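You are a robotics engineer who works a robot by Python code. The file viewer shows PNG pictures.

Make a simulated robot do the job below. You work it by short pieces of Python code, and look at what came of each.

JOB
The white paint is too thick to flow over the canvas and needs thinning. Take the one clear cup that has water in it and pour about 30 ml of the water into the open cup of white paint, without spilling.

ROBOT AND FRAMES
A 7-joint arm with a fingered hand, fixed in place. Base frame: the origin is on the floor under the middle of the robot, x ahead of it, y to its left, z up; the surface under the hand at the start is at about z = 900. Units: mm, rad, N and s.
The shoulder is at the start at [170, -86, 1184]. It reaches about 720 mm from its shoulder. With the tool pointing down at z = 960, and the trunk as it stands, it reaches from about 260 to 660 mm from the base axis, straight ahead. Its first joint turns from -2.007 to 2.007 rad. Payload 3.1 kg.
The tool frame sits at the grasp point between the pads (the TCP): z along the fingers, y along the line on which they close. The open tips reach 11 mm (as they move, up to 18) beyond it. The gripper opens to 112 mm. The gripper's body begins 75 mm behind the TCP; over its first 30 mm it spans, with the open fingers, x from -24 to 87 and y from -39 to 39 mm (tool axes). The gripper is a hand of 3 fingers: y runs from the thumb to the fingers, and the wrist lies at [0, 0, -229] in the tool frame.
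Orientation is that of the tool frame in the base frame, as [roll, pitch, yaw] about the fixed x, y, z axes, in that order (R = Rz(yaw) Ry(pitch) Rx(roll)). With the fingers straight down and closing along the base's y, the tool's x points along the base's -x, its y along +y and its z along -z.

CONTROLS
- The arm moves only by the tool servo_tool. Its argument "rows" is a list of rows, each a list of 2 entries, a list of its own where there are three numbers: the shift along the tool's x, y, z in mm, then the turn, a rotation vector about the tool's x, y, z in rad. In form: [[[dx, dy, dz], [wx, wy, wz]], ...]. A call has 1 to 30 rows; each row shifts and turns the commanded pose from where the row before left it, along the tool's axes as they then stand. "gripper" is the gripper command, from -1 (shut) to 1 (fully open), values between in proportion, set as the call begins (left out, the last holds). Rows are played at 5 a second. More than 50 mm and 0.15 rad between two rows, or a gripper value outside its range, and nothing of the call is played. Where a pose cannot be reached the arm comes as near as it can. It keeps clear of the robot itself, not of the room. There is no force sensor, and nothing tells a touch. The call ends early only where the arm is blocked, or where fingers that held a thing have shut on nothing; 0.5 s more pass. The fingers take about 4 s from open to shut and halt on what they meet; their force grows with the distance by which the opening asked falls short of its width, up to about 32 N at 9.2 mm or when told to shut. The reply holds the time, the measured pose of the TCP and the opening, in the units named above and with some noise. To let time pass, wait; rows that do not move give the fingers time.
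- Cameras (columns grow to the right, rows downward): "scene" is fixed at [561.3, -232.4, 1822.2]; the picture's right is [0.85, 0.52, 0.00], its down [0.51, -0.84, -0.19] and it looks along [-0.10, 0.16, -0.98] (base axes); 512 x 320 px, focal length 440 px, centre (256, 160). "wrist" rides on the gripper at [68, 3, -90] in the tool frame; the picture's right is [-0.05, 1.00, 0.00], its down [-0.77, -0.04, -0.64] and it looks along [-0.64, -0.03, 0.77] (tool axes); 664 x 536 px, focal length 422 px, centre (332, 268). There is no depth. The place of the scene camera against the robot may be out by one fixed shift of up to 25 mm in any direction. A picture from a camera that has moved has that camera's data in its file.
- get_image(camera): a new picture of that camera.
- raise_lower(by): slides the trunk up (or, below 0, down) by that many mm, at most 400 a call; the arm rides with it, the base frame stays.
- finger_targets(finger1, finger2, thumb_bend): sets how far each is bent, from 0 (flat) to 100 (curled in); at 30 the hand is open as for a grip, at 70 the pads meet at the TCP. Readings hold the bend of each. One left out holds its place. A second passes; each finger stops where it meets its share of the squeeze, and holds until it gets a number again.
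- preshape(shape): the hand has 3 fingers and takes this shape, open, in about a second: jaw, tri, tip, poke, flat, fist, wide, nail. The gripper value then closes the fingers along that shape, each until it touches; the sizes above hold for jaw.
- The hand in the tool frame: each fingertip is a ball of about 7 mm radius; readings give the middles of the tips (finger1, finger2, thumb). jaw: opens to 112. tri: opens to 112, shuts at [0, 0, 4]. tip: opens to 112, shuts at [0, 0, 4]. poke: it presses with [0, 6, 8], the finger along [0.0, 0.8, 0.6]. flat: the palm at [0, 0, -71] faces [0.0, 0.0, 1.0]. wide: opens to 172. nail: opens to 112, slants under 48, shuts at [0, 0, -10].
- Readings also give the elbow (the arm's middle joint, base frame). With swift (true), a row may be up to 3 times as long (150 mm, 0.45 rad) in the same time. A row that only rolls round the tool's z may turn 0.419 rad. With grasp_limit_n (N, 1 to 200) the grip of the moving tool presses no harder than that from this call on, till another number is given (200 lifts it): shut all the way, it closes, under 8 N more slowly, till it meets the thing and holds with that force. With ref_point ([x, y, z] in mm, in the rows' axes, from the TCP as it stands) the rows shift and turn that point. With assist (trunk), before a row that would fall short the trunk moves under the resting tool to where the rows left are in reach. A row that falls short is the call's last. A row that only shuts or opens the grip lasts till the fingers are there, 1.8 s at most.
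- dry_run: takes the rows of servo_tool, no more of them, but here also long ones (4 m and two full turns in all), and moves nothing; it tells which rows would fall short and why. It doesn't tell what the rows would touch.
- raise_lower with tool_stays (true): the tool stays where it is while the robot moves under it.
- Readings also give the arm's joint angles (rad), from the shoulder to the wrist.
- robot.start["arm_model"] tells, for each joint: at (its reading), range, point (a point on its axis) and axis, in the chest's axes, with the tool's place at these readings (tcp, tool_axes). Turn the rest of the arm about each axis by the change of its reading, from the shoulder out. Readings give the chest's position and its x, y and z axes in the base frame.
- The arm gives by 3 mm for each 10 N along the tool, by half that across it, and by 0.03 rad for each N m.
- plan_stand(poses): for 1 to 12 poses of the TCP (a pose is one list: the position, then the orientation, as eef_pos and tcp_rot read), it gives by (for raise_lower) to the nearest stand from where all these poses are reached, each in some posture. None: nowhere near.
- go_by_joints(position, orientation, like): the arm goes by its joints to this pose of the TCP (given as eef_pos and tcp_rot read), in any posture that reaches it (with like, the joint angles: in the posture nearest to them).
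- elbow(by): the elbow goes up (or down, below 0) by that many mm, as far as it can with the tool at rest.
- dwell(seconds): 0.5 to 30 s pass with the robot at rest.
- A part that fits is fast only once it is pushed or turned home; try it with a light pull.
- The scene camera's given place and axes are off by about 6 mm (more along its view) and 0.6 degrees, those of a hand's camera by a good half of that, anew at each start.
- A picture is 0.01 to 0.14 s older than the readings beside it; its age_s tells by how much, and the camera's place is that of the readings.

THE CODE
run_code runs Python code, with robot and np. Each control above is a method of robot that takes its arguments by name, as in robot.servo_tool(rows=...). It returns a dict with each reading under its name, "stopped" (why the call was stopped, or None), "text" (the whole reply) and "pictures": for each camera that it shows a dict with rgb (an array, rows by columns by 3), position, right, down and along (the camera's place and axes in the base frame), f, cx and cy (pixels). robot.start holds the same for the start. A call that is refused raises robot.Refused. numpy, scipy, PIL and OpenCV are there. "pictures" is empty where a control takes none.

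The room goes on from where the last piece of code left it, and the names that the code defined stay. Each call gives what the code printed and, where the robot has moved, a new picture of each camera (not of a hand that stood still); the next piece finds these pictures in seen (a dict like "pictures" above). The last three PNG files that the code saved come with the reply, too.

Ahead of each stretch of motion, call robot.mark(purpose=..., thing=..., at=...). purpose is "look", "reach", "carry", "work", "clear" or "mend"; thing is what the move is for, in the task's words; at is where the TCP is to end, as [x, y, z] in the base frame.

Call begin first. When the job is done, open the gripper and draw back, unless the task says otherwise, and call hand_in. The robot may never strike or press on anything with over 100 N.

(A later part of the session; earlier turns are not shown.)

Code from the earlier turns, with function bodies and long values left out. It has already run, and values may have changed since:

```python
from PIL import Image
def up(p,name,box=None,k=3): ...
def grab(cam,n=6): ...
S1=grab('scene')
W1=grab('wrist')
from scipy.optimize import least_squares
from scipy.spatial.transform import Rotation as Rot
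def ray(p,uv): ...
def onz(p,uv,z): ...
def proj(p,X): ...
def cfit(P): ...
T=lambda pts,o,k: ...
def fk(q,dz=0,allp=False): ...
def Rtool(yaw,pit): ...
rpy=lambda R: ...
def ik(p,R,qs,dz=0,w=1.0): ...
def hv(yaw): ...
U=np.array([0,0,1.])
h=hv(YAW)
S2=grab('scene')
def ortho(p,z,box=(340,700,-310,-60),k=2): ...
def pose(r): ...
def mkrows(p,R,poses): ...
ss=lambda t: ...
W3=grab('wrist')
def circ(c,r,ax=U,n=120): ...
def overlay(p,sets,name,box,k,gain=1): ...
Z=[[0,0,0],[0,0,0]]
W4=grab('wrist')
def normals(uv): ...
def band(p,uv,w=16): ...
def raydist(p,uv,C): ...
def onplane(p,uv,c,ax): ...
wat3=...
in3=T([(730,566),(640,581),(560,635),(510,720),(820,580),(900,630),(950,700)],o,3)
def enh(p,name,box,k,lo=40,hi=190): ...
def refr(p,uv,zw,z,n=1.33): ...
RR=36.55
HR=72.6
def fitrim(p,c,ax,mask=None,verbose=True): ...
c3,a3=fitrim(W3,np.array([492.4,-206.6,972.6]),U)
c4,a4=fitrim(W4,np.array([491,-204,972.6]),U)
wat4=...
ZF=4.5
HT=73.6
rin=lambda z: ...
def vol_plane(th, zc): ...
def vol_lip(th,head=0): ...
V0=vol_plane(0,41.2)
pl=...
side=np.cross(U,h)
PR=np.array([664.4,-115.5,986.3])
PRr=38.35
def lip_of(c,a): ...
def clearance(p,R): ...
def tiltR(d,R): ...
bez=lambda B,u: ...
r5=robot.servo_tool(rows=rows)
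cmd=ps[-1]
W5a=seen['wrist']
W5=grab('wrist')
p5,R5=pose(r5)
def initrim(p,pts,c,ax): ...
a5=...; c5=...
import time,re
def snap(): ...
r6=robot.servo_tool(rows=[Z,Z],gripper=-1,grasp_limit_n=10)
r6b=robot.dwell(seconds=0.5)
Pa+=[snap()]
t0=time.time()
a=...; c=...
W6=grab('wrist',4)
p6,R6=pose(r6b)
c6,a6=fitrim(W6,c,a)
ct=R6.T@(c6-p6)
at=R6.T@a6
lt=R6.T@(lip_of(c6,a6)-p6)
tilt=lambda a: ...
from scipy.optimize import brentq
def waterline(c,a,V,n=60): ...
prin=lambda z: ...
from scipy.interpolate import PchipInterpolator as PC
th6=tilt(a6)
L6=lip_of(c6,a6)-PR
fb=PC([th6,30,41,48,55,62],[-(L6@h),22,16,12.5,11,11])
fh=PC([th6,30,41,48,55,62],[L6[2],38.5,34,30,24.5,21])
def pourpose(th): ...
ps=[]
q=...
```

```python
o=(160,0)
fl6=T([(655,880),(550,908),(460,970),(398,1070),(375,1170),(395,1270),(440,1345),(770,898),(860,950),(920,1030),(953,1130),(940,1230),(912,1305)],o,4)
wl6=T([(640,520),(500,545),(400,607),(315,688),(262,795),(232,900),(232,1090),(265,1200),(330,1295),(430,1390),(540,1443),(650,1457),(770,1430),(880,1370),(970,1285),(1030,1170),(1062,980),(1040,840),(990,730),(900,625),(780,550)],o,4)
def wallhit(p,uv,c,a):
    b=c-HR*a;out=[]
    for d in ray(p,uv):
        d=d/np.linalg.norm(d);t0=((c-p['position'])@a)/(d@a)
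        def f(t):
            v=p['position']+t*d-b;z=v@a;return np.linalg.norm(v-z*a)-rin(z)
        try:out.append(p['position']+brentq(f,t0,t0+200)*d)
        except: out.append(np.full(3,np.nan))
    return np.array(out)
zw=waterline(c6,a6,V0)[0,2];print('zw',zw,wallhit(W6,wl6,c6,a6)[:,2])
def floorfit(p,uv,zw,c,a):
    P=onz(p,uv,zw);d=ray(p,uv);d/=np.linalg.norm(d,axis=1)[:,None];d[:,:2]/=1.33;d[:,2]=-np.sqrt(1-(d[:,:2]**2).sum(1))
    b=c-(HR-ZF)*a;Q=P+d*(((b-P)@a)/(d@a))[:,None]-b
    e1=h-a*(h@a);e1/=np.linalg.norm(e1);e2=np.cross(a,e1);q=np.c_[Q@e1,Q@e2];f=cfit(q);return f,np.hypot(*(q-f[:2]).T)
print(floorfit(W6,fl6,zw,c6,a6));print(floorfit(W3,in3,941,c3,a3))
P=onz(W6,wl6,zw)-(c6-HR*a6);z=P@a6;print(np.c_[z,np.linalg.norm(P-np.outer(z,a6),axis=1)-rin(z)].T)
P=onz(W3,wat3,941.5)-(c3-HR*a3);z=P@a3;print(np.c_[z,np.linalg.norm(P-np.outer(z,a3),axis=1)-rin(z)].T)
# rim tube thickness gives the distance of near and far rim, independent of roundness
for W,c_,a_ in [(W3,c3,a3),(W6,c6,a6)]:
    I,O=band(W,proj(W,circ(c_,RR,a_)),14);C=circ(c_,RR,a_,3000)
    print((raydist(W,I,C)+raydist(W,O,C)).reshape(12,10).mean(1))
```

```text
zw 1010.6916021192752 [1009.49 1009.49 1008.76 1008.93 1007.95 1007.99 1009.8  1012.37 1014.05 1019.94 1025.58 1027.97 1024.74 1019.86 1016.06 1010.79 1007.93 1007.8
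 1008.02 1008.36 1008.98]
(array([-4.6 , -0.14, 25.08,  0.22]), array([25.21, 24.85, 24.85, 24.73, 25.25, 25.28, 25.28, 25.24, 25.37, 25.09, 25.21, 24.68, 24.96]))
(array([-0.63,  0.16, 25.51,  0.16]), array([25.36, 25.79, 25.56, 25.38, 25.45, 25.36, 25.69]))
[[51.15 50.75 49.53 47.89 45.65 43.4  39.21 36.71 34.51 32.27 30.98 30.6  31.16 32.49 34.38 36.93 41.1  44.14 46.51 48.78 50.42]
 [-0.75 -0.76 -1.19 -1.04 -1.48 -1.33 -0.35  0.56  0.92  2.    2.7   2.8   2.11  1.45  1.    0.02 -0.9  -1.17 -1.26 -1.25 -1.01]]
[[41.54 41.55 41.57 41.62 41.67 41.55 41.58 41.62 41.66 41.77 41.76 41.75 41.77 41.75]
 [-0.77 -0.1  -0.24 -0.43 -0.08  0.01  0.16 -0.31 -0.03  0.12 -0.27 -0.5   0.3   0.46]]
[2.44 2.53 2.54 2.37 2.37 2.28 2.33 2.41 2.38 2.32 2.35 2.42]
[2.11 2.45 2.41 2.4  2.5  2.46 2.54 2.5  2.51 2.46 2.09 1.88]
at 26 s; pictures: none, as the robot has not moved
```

```python
ZF=3.3;rin=lambda z:25.7+(z-3.3)*(35.15-25.7)/(73.6-3.3)
zz=np.linspace(ZF,HT,1400);rr_=rin(zz)
def frame(a):
    e1=h-a*(h@a);e1/=np.linalg.norm(e1);return e1,np.cross(a,e1)
def ell(c,a,r,e,n=120):
    e1,e2=frame(a);t=np.linspace(0,2*np.pi,n,endpoint=False);return c+np.outer((r+e)*np.cos(t),e1)+np.outer((r-e)*np.sin(t),e2)
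def rimpts(p,c,a):
    I,O=band(p,proj(p,circ(c,RR,a)),14);return (I+O)/2
def joint(p,Mi,wl,fl,c,a,zw,fix=None):
    def un(x): return c+x[:3],Rot.from_rotvec(x[3]*side+x[4]*frame(a)[0]).apply(a)
    def rad(P,cc,aa,e):
        e1,e2=frame(aa);u=(P-cc)@e1;v=(P-cc)@e2;r=np.hypot(u,v);return r-e*(u*u-v*v)/r**2
    def f(x):
        cc,aa=un(x);res=[(rad(onplane(p,Mi,cc,aa),cc,aa,x[5])-RR)/0.1]
        P=onz(p,wl,zw+x[7]);z=(P-cc)@aa+HR;res.append((rad(P,cc,aa,x[6])-rin(z))/0.3)
        if fl is not None:
            P=onz(p,fl,zw+x[7]);d=ray(p,fl);d/=np.linalg.norm(d,axis=1)[:,None];d[:,:2]/=1.33;d[:,2]=-np.sqrt(1-(d[:,:2]**2).sum(1))
            b=cc-(HR-ZF)*aa;Q=P+d*(((b-P)@aa)/(d@aa))[:,None];res.append((rad(Q,cc,aa,0)-rin(ZF))/0.3)
        return np.concatenate(res)
    q=least_squares(f,np.zeros(8),loss='soft_l1');cc,aa=un(q.x);zc=HR+(zw+q.x[7]-cc[2])/aa[2]
    print('c',cc,'tilt',tilt(aa).round(2),'side',np.degrees(aa@side).round(2),'e',q.x[5:7],'zc',zc.round(2),'V',vol_plane(abs(tilt(aa)),zc).round(1),'cost',q.cost.round(1))
    return cc,aa,q.x,q.fun[len(Mi):]*0.3
j3=joint(W3,rimpts(W3,c3,a3),wat3,in3,c3,a3,941.5)
in4=T([(725,377),(600,392),(480,455),(390,570),(340,720),(860,397),(980,465),(1070,560),(1110,670)],(180,150),5)
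j4=joint(W4,rimpts(W4,c4,a4),wat4,in4,c4,a4,941.5)
j6=joint(W6,rimpts(W6,c6,a6),wl6,fl6,c6,a6,zw);print(j6[3])
V0=vol_plane(0,41.3);print(V0)
for th in range(42,60,2):print(th,round(V0-vol_lip(th),1),round(V0-vol_lip(th,1),1),round(V0-vol_lip(th,2),1))
pr6=T([(141,80),(152,200),(195,330),(260,430),(340,510),(420,560),(830,548),(920,480),(1040,320),(1085,205),(1104,80)],(160,0),4)
pl6=T([(216,150),(225,60),(247,5),(228,250),(1043,160),(1035,80),(1015,10),(1030,260)],(160,0),4)
for z in [986,987,988,989]:print(z,cfit(onz(W6,pr6,z)))
for z in [972,974,976,978]:print(z,cfit(onz(W6,pl6,z)))
```

```text
c [ 492.39 -206.49  972.61] tilt 0.05 side -0.03 e [0.09 0.03] zc 41.54 V 96.3 cost 19.0
c [ 490.7  -203.74  972.45] tilt -0.09 side -0.23 e [0.38 0.28] zc 40.92 V 94.4 cost 21.0
c [ 614.63 -150.22 1041.66] tilt 22.25 side -0.76 e [0.57 0.4 ] zc 38.48 V 88.2 cost 48.6
[ 0.03  0.11 -0.14  0.18 -0.18 -0.11  0.25  0.52  0.13  0.34  0.51  0.44 -0.02 -0.08  0.27  0.1   0.04  0.03 -0.06 -0.21 -0.15  0.05 -0.63 -1.02
 -1.5  -1.09 -0.98 -0.76  0.26  0.41  0.07  0.14 -0.41 -0.13]
95.5863701969778
42 -7.0 -11.2 -15.3
44 -0.8 -5.0 -9.3
46 5.6 1.3 -2.9
48 12.4 8.0 3.6
50 19.5 15.0 10.6
52 26.6 22.2 17.8
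54 33.6 29.3 24.9
56 40.4 36.2 31.9
58 46.8 42.8 38.6
986 [ 663.45 -115.37   39.02    0.26]
987 [ 663.13 -115.66   38.75    0.25]
988 [ 662.8  -115.95   38.48    0.25]
989 [ 662.47 -116.24   38.21    0.25]
972 [ 664.1  -115.     36.96    0.17]
974 [ 663.5  -115.54   36.5     0.17]
976 [ 662.89 -116.07   36.03    0.17]
978 [ 662.28 -116.6    35.57    0.17]
at 26 s; pictures: none, as the robot has not moved
```

```python
S6=grab('scene')
im=Image.new('RGB',(1440,1280))
for i,S in enumerate([S2,S6]):
    im.paste(Image.fromarray(S['rgb'].astype(np.uint8)).crop((200,180,380,260)).resize((1440,640),Image.BICUBIC),(0,640*i))
im.save('s.png')
im=Image.new('RGB',(1800,1260))
for i,P in enumerate([W5a]+Pa[:4]+[Pa[5]]):
    im.paste(Image.fromarray(np.asarray(P['rgb']).astype(np.uint8)).crop((110,0,510,420)).resize((600,630),Image.BICUBIC),(600*(i%3),630*(i//3)))
im.save('w1.png')
for z in [972,974,976,978]:print('paint',z,np.hypot(*(onz(W1,pl[5:],z)[:,:2]-PR[:2]).T))
```

```text
scene [0. 0. 0.] None
paint 972 [34.45 35.69 38.27 39.56 39.85 37.83 36.  ]
paint 974 [34.37 34.58 36.53 37.64 38.07 36.57 35.6 ]
paint 976 [34.37 33.54 34.82 35.73 36.3  35.36 35.28]
paint 978 [34.46 32.57 33.13 33.81 34.55 34.2  35.04]
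at 26 s; pictures: s.png, w1.png
```

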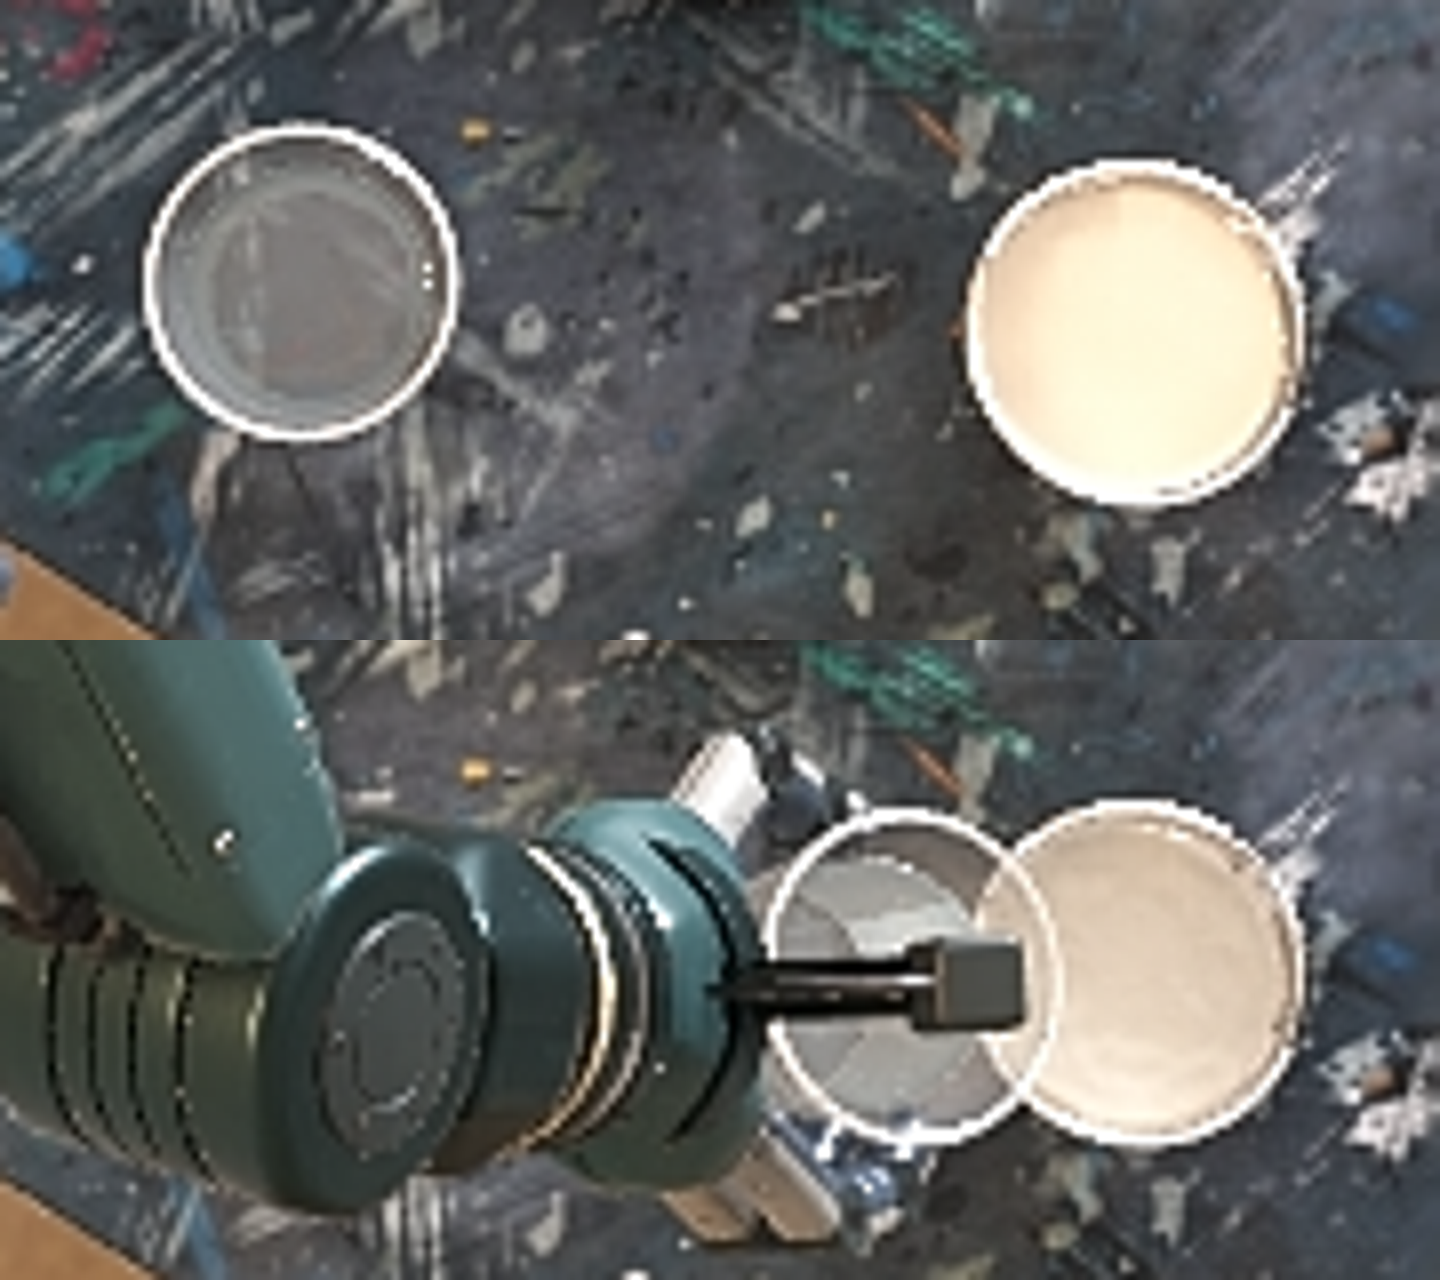

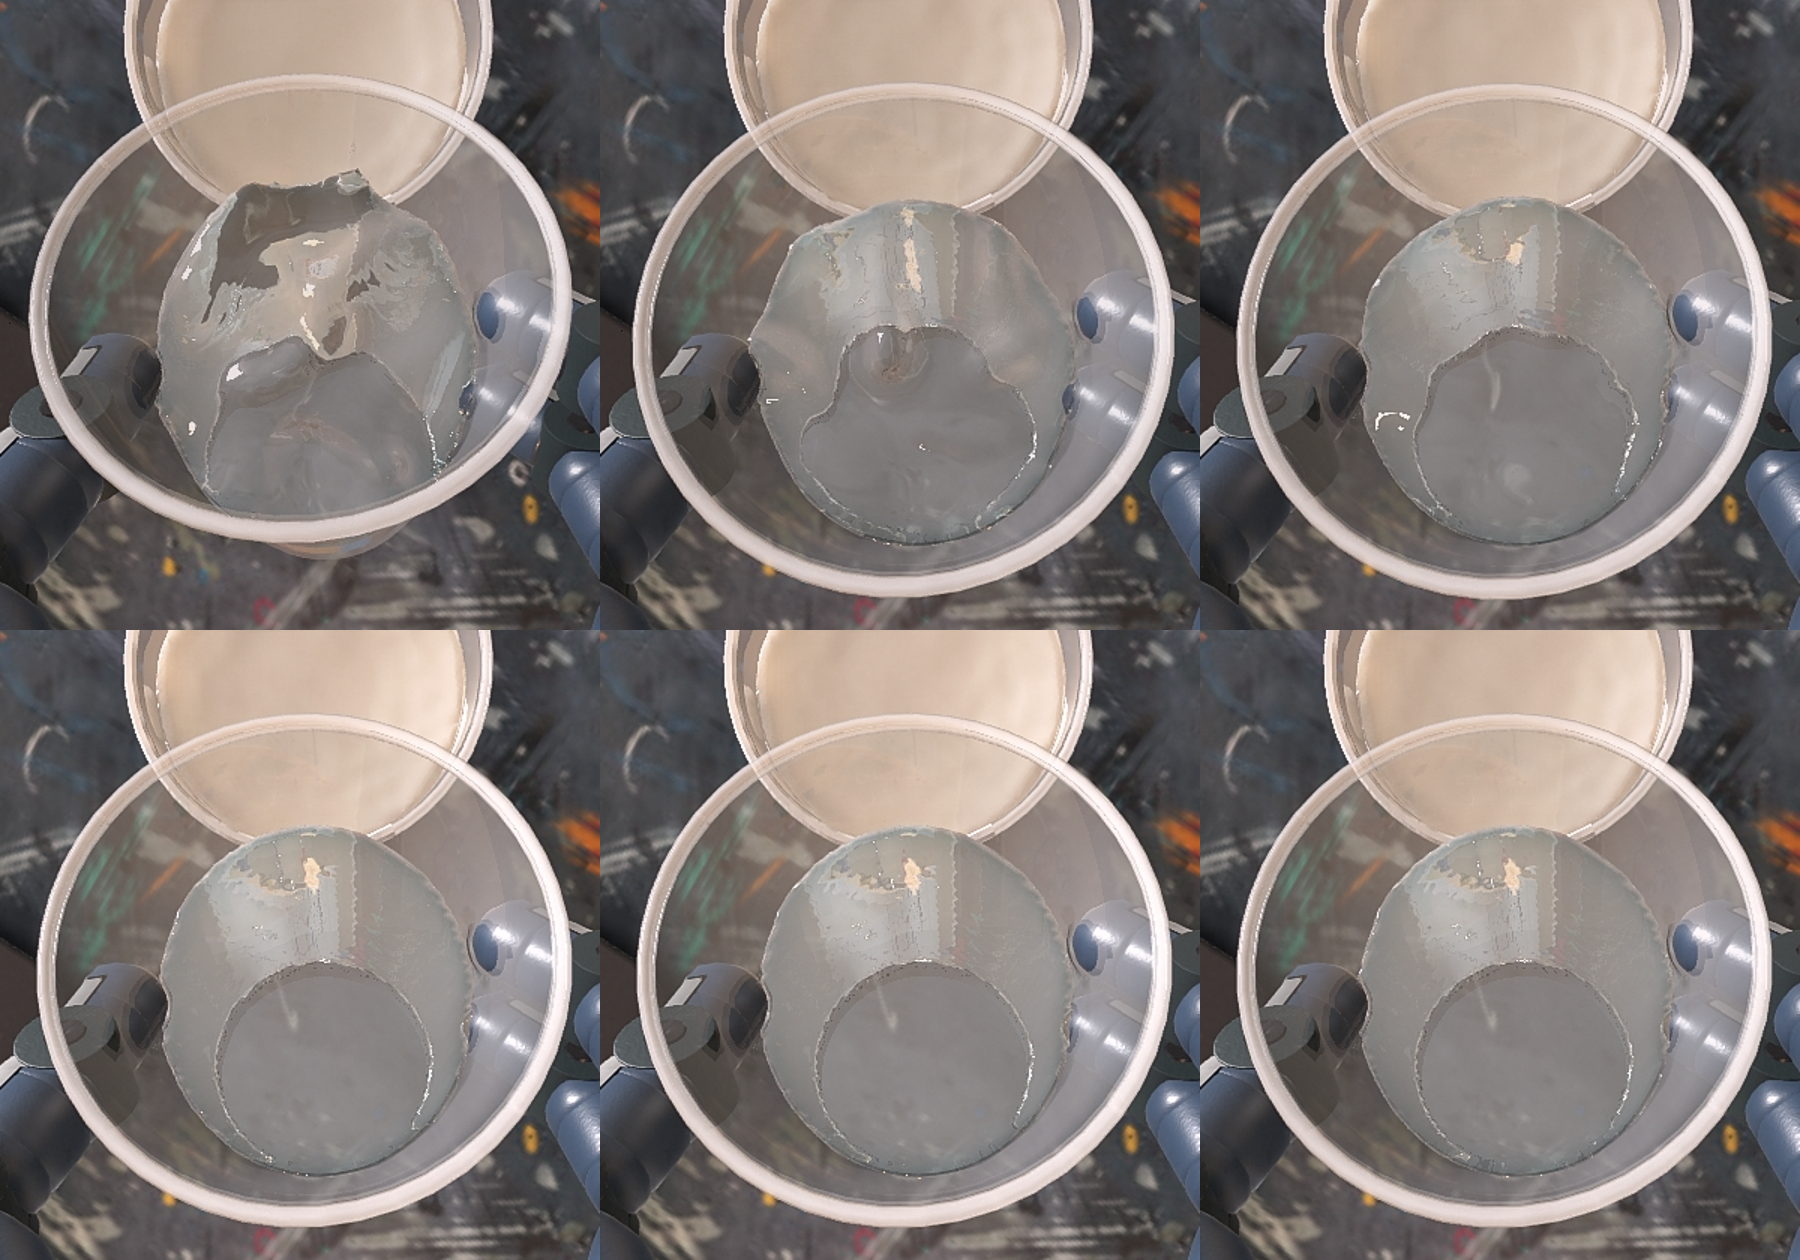

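```python
c6,a6=j6[:2]
a6=Rot.from_rotvec(side*np.radians(22)).apply(U)
PR=np.array([663.0,-115.8,988.0]);PRr=38.45
ct=R6.T@(c6-p6);at=R6.T@a6;lt=R6.T@(lip_of(c6,a6)-p6)
th6=tilt(a6);L6=lip_of(c6,a6)-PR;print(L6,L6@h,L6@side)
fb=PC([th6,30,41,48,55,62],[-(L6@h),20.5,15,12,11,11]);fh=PC([th6,30,41,48,55,62],[L6[2],37.5,33.5,29.5,24.5,21])
ps=[pourpose(th6+(41-th6)*ss(t)) for t in np.linspace(0,1,12)[1:]]
print([round(clearance(*x),1) for x in ps],[round(clearance(*pourpose(t)),1) for t in [45,50,55,58]])
robot.mark(purpose='work',thing='pour water into the cup of white paint',at=pourpose(54)[0].tolist())
r7=robot.servo_tool(rows=mkrows(p6,R6,ps));cmd=ps[-1];print(cmd[0],r7['text'])
Pb=[snap() for i in range(3)]
p7,R7=pose(r7);print('tilt by hand',tilt(R7@at))
for P in Pb: fitrim(P,p7+R7@ct,R7@at)
```

```text
[-20.61 -14.99  39.97] -25.476609053995386 -0.45592811061803845
[np.float64(7.6), np.float64(7.6), np.float64(7.6), np.float64(7.7), np.float64(7.8), np.float64(8.0), np.float64(8.3), np.float64(8.5), np.float64(8.7), np.float64(8.8), np.float64(8.8)] [np.float64(8.7), np.float64(8.5), np.float64(8.3), np.float64(8.7)]
[ 617.13 -153.76 1027.07] time: 28.2
eef_pos: [615.6, -154.4, 1027.7]
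tcp_rot: [-3.138, -0.247, 0.609]
finger_gap: 54.6
shape: jaw
bend: [52.0, 53.0, 49.0]
fingertips: [[9.6, 32.0, 4.3], [-9.8, 30.0, 4.1], [-0.7, -37.9, 4.2]]
joint angles: [0.213, 0.188, 0.822, 1.312, 0.272, 0.895, 0.401]
elbow: [379.7, -106.5, 1341.5]
joints allow a turn about the tool's z of: [2.618, -3.665]
trunk travel left (down, up): [-781.0, 209.0]
chest position: [1.0, 1.7, 1205.6]
chest axes: [[1.0, 0.0, -0.0012], [0.0, 1.0, -0.0012], [0.0012, 0.0012, 1.0]]
tilt by hand 41.251238810925784
rim [ 627.62 -141.57 1044.13] tilt fwd 36.85 side -0.35 res 0.023
rim [ 627.62 -141.58 1044.13] tilt fwd 36.84 side -0.38 res 0.023
rim [ 627.63 -141.58 1044.13] tilt fwd 36.85 side -0.37 res 0.023
at 30 s; pictures: scene, wrist
```

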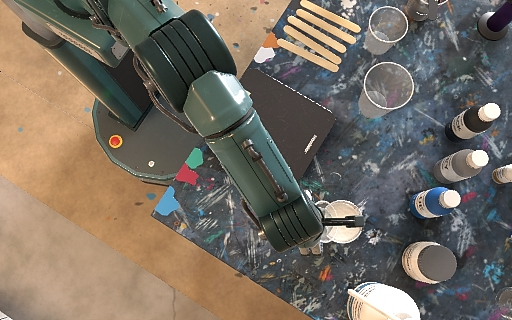

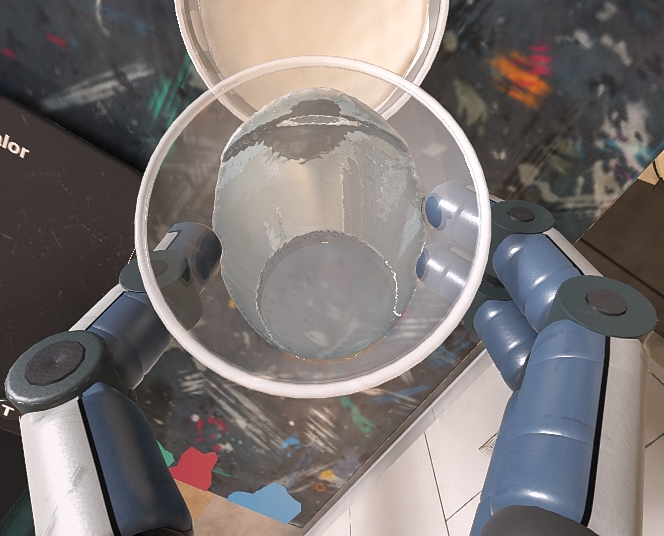

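```python
W7=grab('wrist',4)
c7,a7=p7+R7@ct,R7@at
overlay(W7,[(waterline(c7,a7,95.5),'yellow'),(waterline(c7,a7,88),'red'),(circ(PR,PRr,n=60),'blue')],'w1.png',(160,0,480,400),4)
```

```text
wrist [0. 0. 0.] None
at 31 s; pictures: w1.png
```

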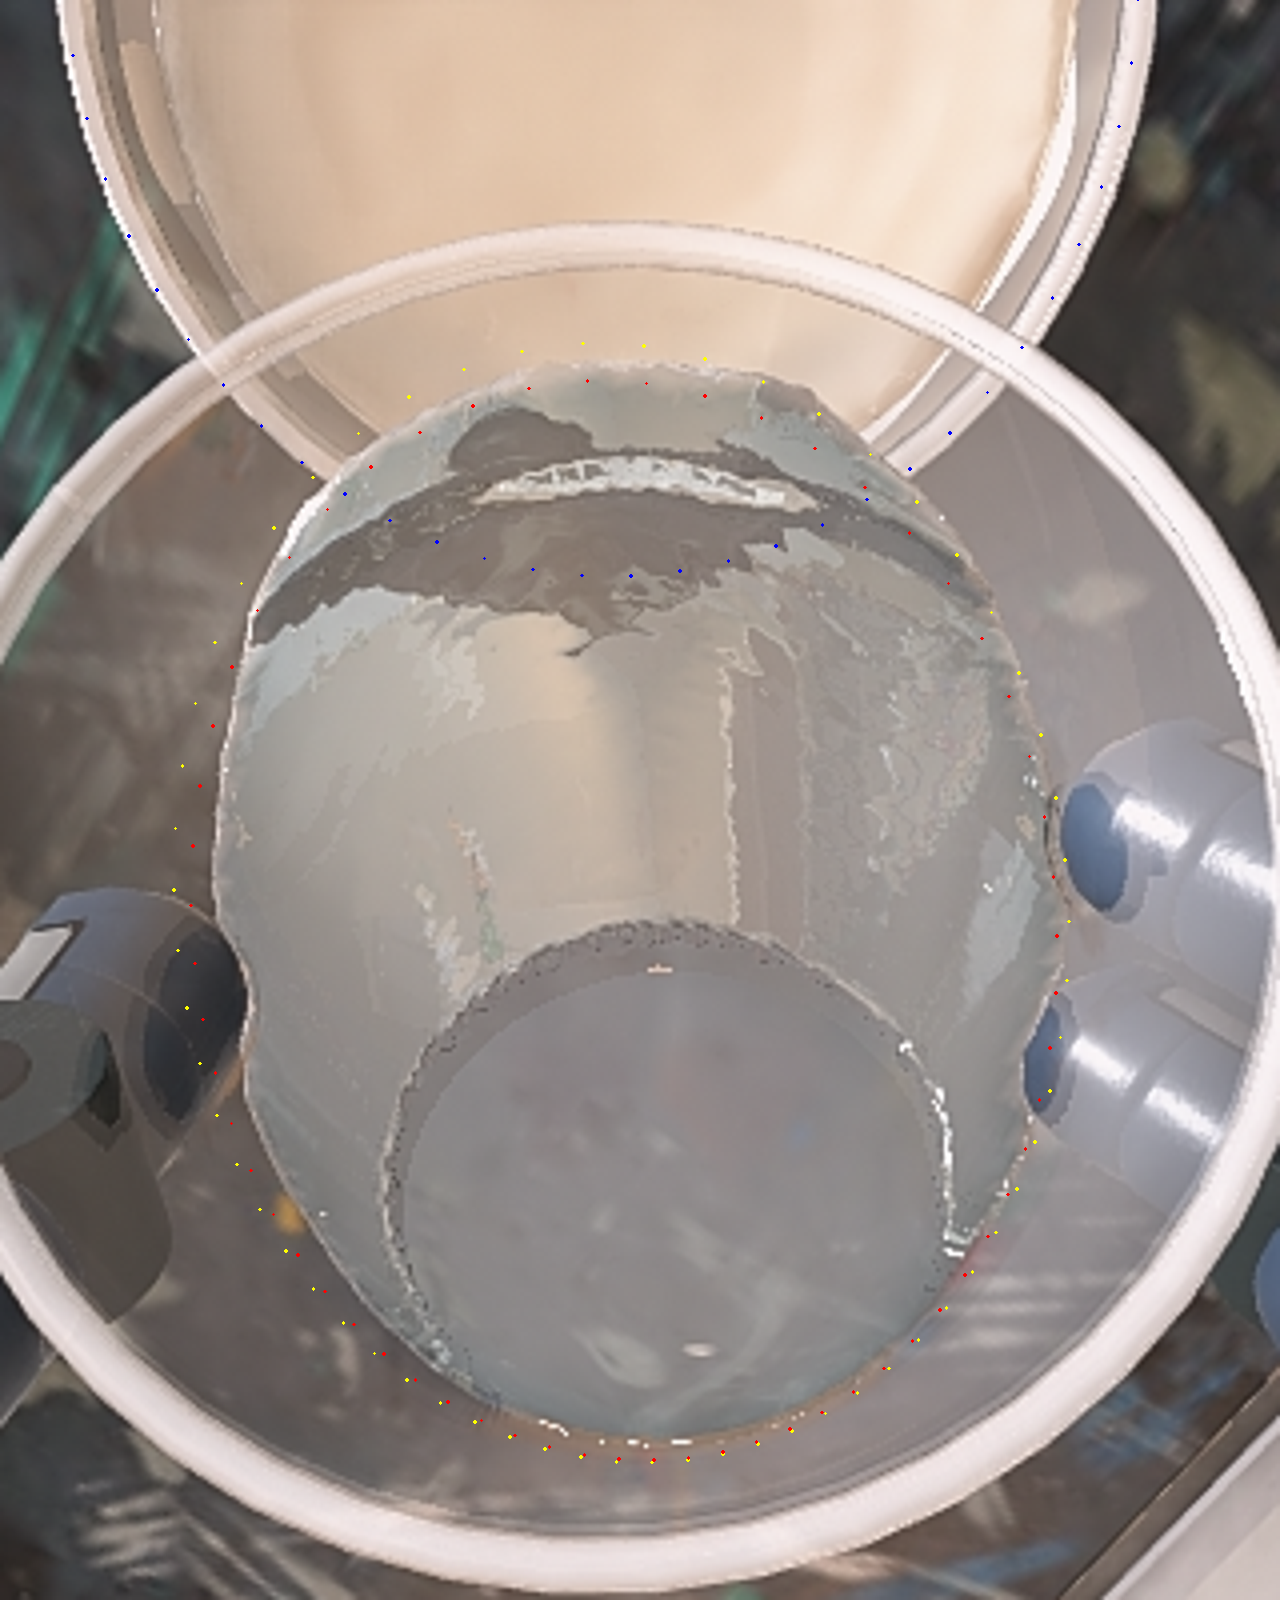

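```python
TH=55.3
ps1=[pourpose(41+(TH-41)*ss(t)) for t in np.linspace(0,1,13)[1:]]
ps2=[pourpose(TH+(41-TH)*ss(t)) for t in np.linspace(0,1,9)[1:]]
rows1=mkrows(*cmd,ps1);rows2=mkrows(*ps1[-1],ps2)
d=robot.dry_run(rows=rows1+rows2)['text'];print(d);assert d.startswith('every row')
robot.mark(purpose='work',thing='pour water into the cup of white paint',at=ps1[-1][0].tolist())
r8=robot.servo_tool(rows=rows1)
Pc=[snap() for i in range(3)]
robot.mark(purpose='work',thing='pour water into the cup of white paint',at=ps2[-1][0].tolist())
r9=robot.servo_tool(rows=rows2);cmd=ps2[-1]
for r in (r8,r9):
    p,R=pose(r);print(r['time'],r['stopped'],p,tilt(R@at),p+R@lt-PR,r['joint angles'])
im=Image.new('RGB',(1800,630))
for i,P in enumerate(Pc):
    im.paste(Image.fromarray(np.asarray(P['rgb']).astype(np.uint8)).crop((110,0,510,420)).resize((600,630),Image.BICUBIC),(600*i,0))
im.save('w1.png')
```

```text
every row is in reach
fingertips at the last pose, as now bent (base frame): [[644.0, -174.0, 1025.0], [627.0, -184.0, 1021.0], [596.0, -122.0, 1023.0]]
33.0 None [ 622.3 -149.4 1027.8] 55.74770764515421 [-9.62 -5.7  23.16] [0.183, 0.108, 1.019, 0.892, 0.002, 1.237, 0.668]
36.7 None [ 616.9 -154.7 1027.1] 41.480582689979315 [-12.67  -9.43  33.18] [0.215, 0.187, 0.822, 1.311, 0.267, 0.895, 0.401]
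at 37 s; pictures: scene, wrist, w1.png
```

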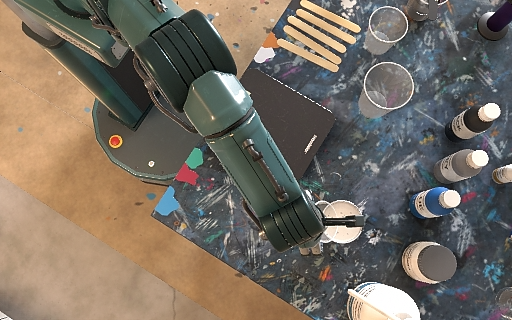

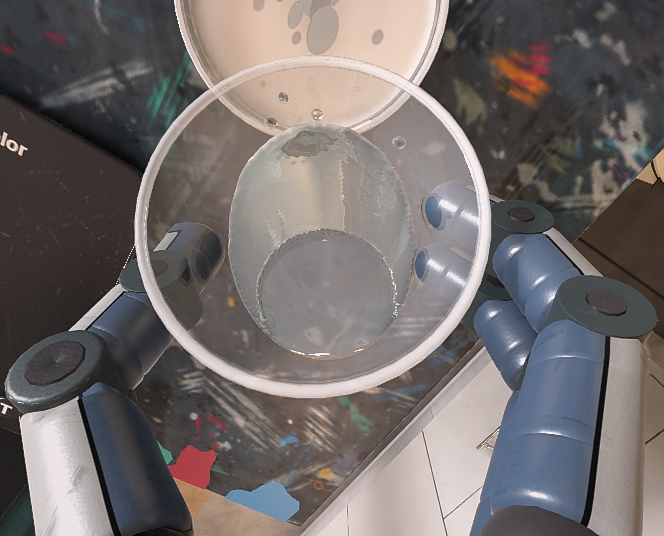

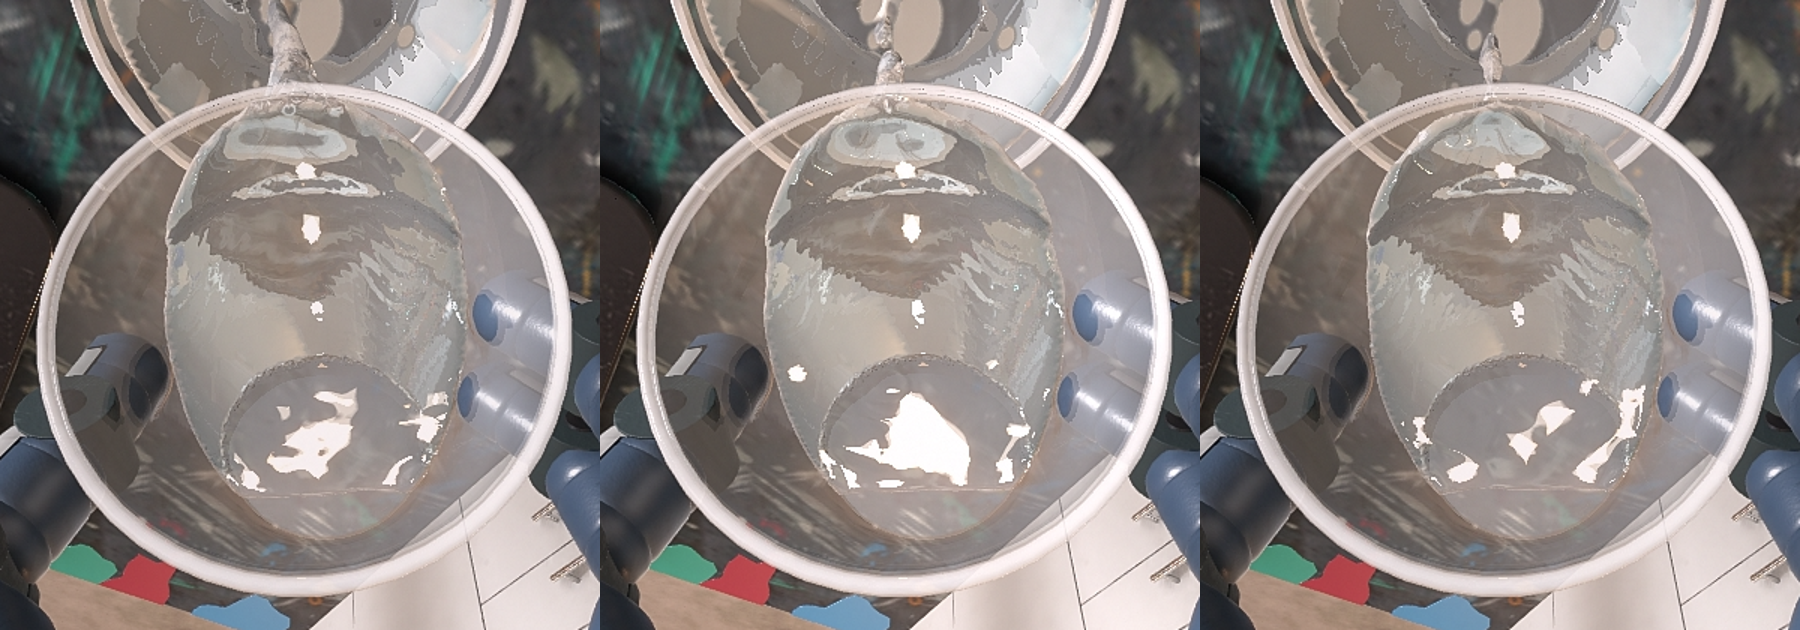

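```python
W9=grab('wrist',5);p9,R9=pose(r9)
c9,a9=p9+R9@ct,R9@at
fitrim(W9,c9,a9)
overlay(W9,[(waterline(c9,a9,66.5),'yellow'),(waterline(c9,a9,56.5),'red'),(circ(PR,PRr,n=60),'blue')],'w1.png',(160,0,480,400),4)
im=Image.new('RGB',(1800,1320))
for i,P in enumerate([W7,W9]):
    im.paste(Image.fromarray(P['rgb'].astype(np.uint8)).crop((160,0,460,110)).resize((1800,660),Image.BICUBIC),(0,660*i))
im.save('w2.png')
```

```text
wrist [0. 0. 0.] None
rim [ 627.67 -142.66 1043.29] tilt fwd 37.02 side -0.16 res 0.03
at 37 s; pictures: w1.png, w2.png
```

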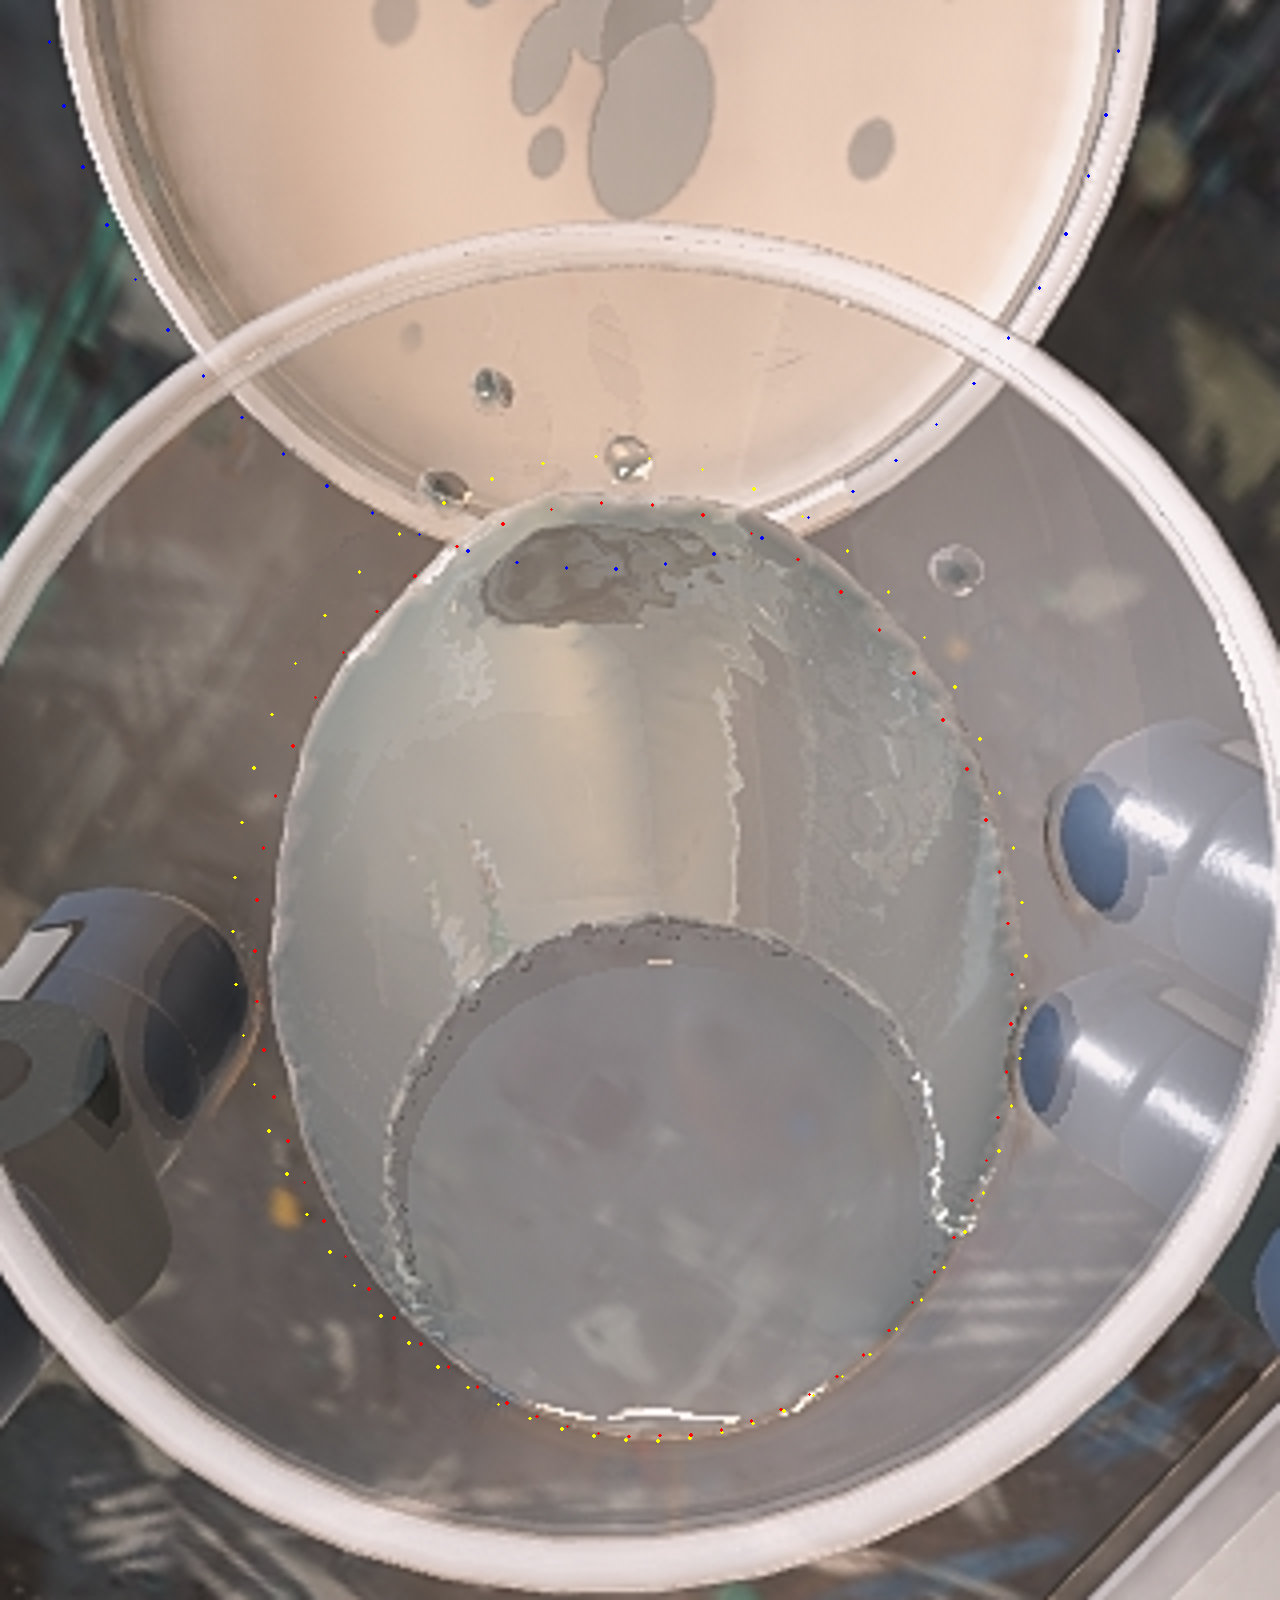

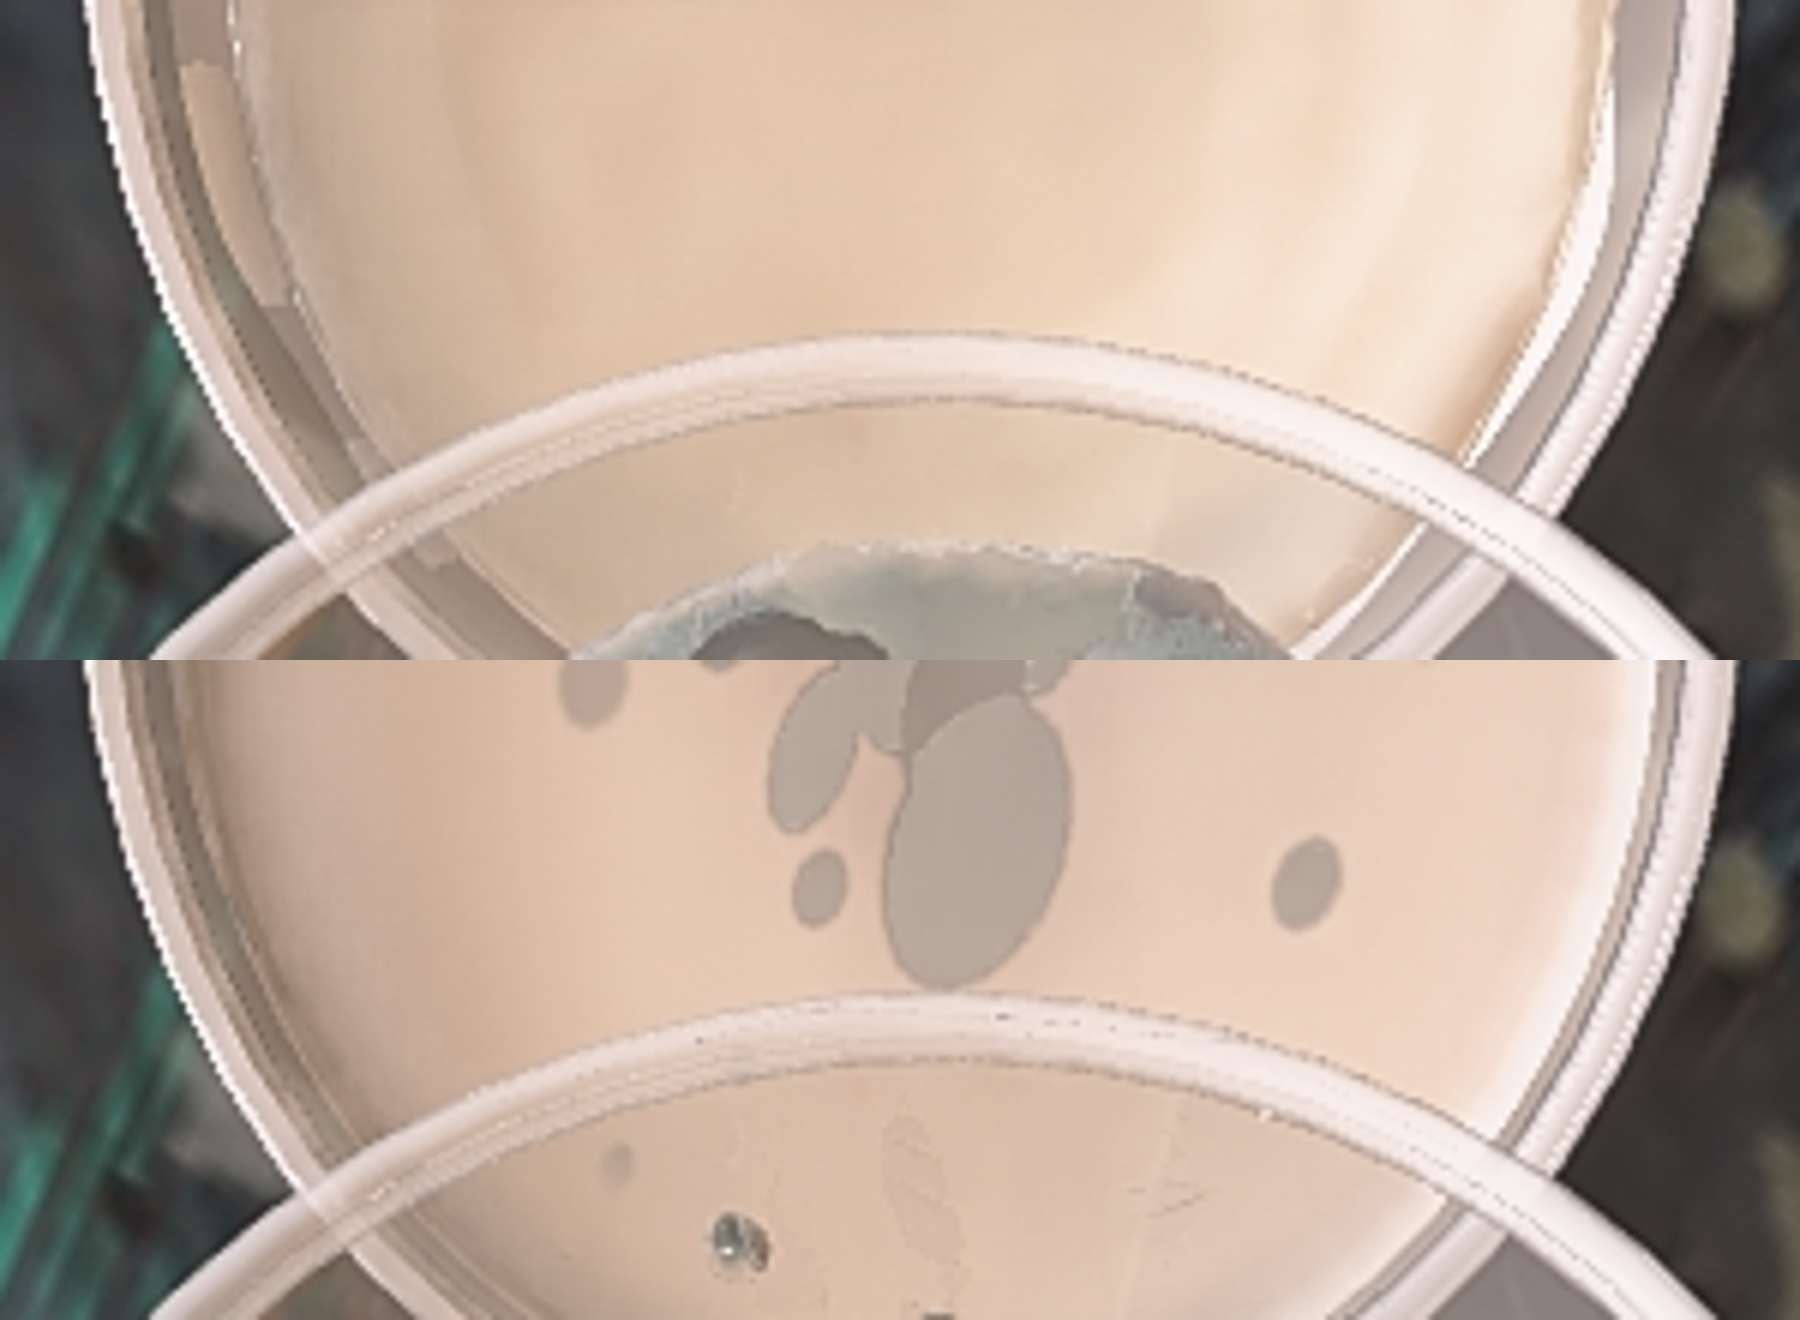

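```python
for W,pts,rim in [(W7,[(233,10),(255,160),(297,295),(360,430),(1613,10),(1612,150),(1570,315),(1480,465)],None),(W9,[(193,10),(220,150),(268,275),(335,390),(1655,10),(1645,135),(1605,290),(1520,440)],None)]:
    rim=T([(104,10),(135,170),(190,315),(290,490),(1712,10),(1695,170),(1645,330),(1560,480)],(160,0),6)
    zr=brentq(lambda z:cfit(onz(W,rim,z))[2]-38.45,970,1000)
    zl=brentq(lambda z:cfit(onz(W,T(pts,(160,0),6),z))[2]-(37.3-0.118*(zr-z)),950,1000)
    print('paint below rim',zr-zl,zr)
at=R6.T@Rot.from_rotvec(side*np.radians(21.2)).apply(U)
bt=ct-HR*at
pS,RS=cmd;thS=tilt(RS@at)
Rend=tiltR(-thS,RS);pend=np.array([492.3,-206.0,900.0])-Rend@bt
LS=pS+RS@lt;LE=pend+Rend@lt
B=[LS,LS-90*h+20*U,LE+55*U,LE];ps=[]
for t in np.linspace(0,1,25)[1:]:
    Rt=tiltR(-thS*ss(np.clip(t/0.75,0,1)),RS);ps.append((bez(B,ss(t))-Rt@lt,Rt))
cl=[round(float(clearance(*x)),1) for x in ps];print(cl,pend,Rend@at)
rows=mkrows(pS,RS,ps)
d=robot.dry_run(rows=rows)['text'];print(d);assert d.startswith('every row') and min(cl)>7
robot.mark(purpose='carry',thing='clear cup with water',at=pend.tolist())
r10=robot.servo_tool(rows=rows);cmd=ps[-1];print(r10['text'])
p,R=pose(r10);print('base',p+R@bt,R@at)
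```

```text
paint below rim 11.907801121593366 988.4853214117304
paint below rim 6.401843648166391 987.4623658859043
[9.2, 11.8, 16.0, 21.6, 28.4, 36.3, 44.9, 53.8, 62.9, 71.2, 79.1, 86.5, 93.0, 98.6, 103.2, 106.9, 109.8, 112.0, 113.6, 114.7, 115.2, 115.5, 115.5, 115.5] [ 494.29 -210.45  947.72] [-0.  0.  1.]
every row is in reach
fingertips at the last pose, as now bent (base frame): [[520.0, -232.0, 954.0], [509.0, -237.0, 938.0], [475.0, -178.0, 947.0]]
time: 43.0
eef_pos: [493.2, -211.6, 947.5]
tcp_rot: [-3.136, -0.947, 0.608]
finger_gap: 54.6
shape: jaw
bend: [52.0, 53.0, 49.0]
fingertips: [[9.6, 32.0, 4.3], [-9.8, 30.0, 4.1], [-0.7, -37.9, 4.2]]
joint angles: [0.471, 0.552, 1.038, 1.895, 1.36, 0.977, -1.314]
elbow: [298.7, -248.5, 1296.0]
joints allow a turn about the tool's z of: [4.363, -1.745]
trunk travel left (down, up): [-781.0, 209.0]
chest position: [0.4, 2.1, 1206.4]
chest axes: [[1.0, 0.0, -0.0005], [0.0, 1.0, -0.0008], [0.0005, 0.0008, 1.0]]
base [ 490.9  -207.23  899.79] [0.01 0.   1.  ]
at 43 s; pictures: scene, wrist
```

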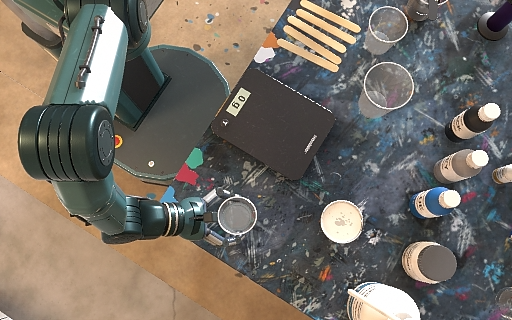

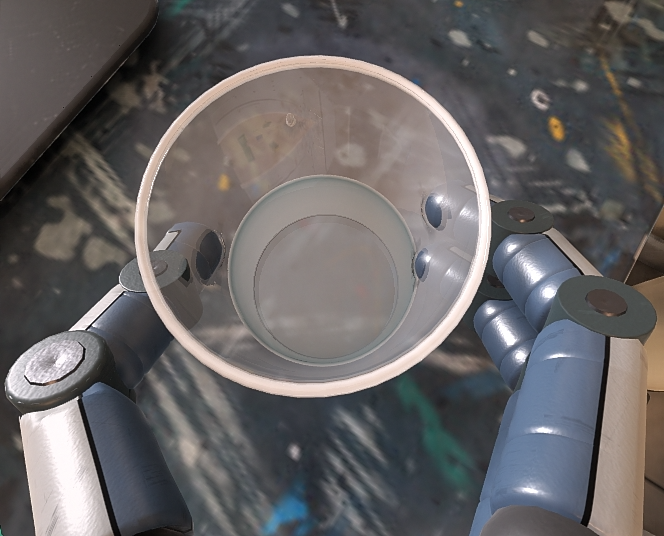

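```python
W10=grab('wrist',5);S10=grab('scene',6)
p10,R10=pose(r10);c10,a10=p10+R10@ct,R10@at
enh(W10,'w1.png',(210,160,440,380),6,60,190)
im=Image.new('RGB',(1440,1280))
for i,S in enumerate([S2,S10]):
    im.paste(Image.fromarray(S['rgb'].astype(np.uint8)).crop((200,180,380,260)).resize((1440,640),Image.BICUBIC),(0,640*i))
im.save('s.png')
```

```text
wrist [0. 0. 0.] None
scene [0. 0. 0.] None
at 43 s; pictures: w1.png, s.png
```

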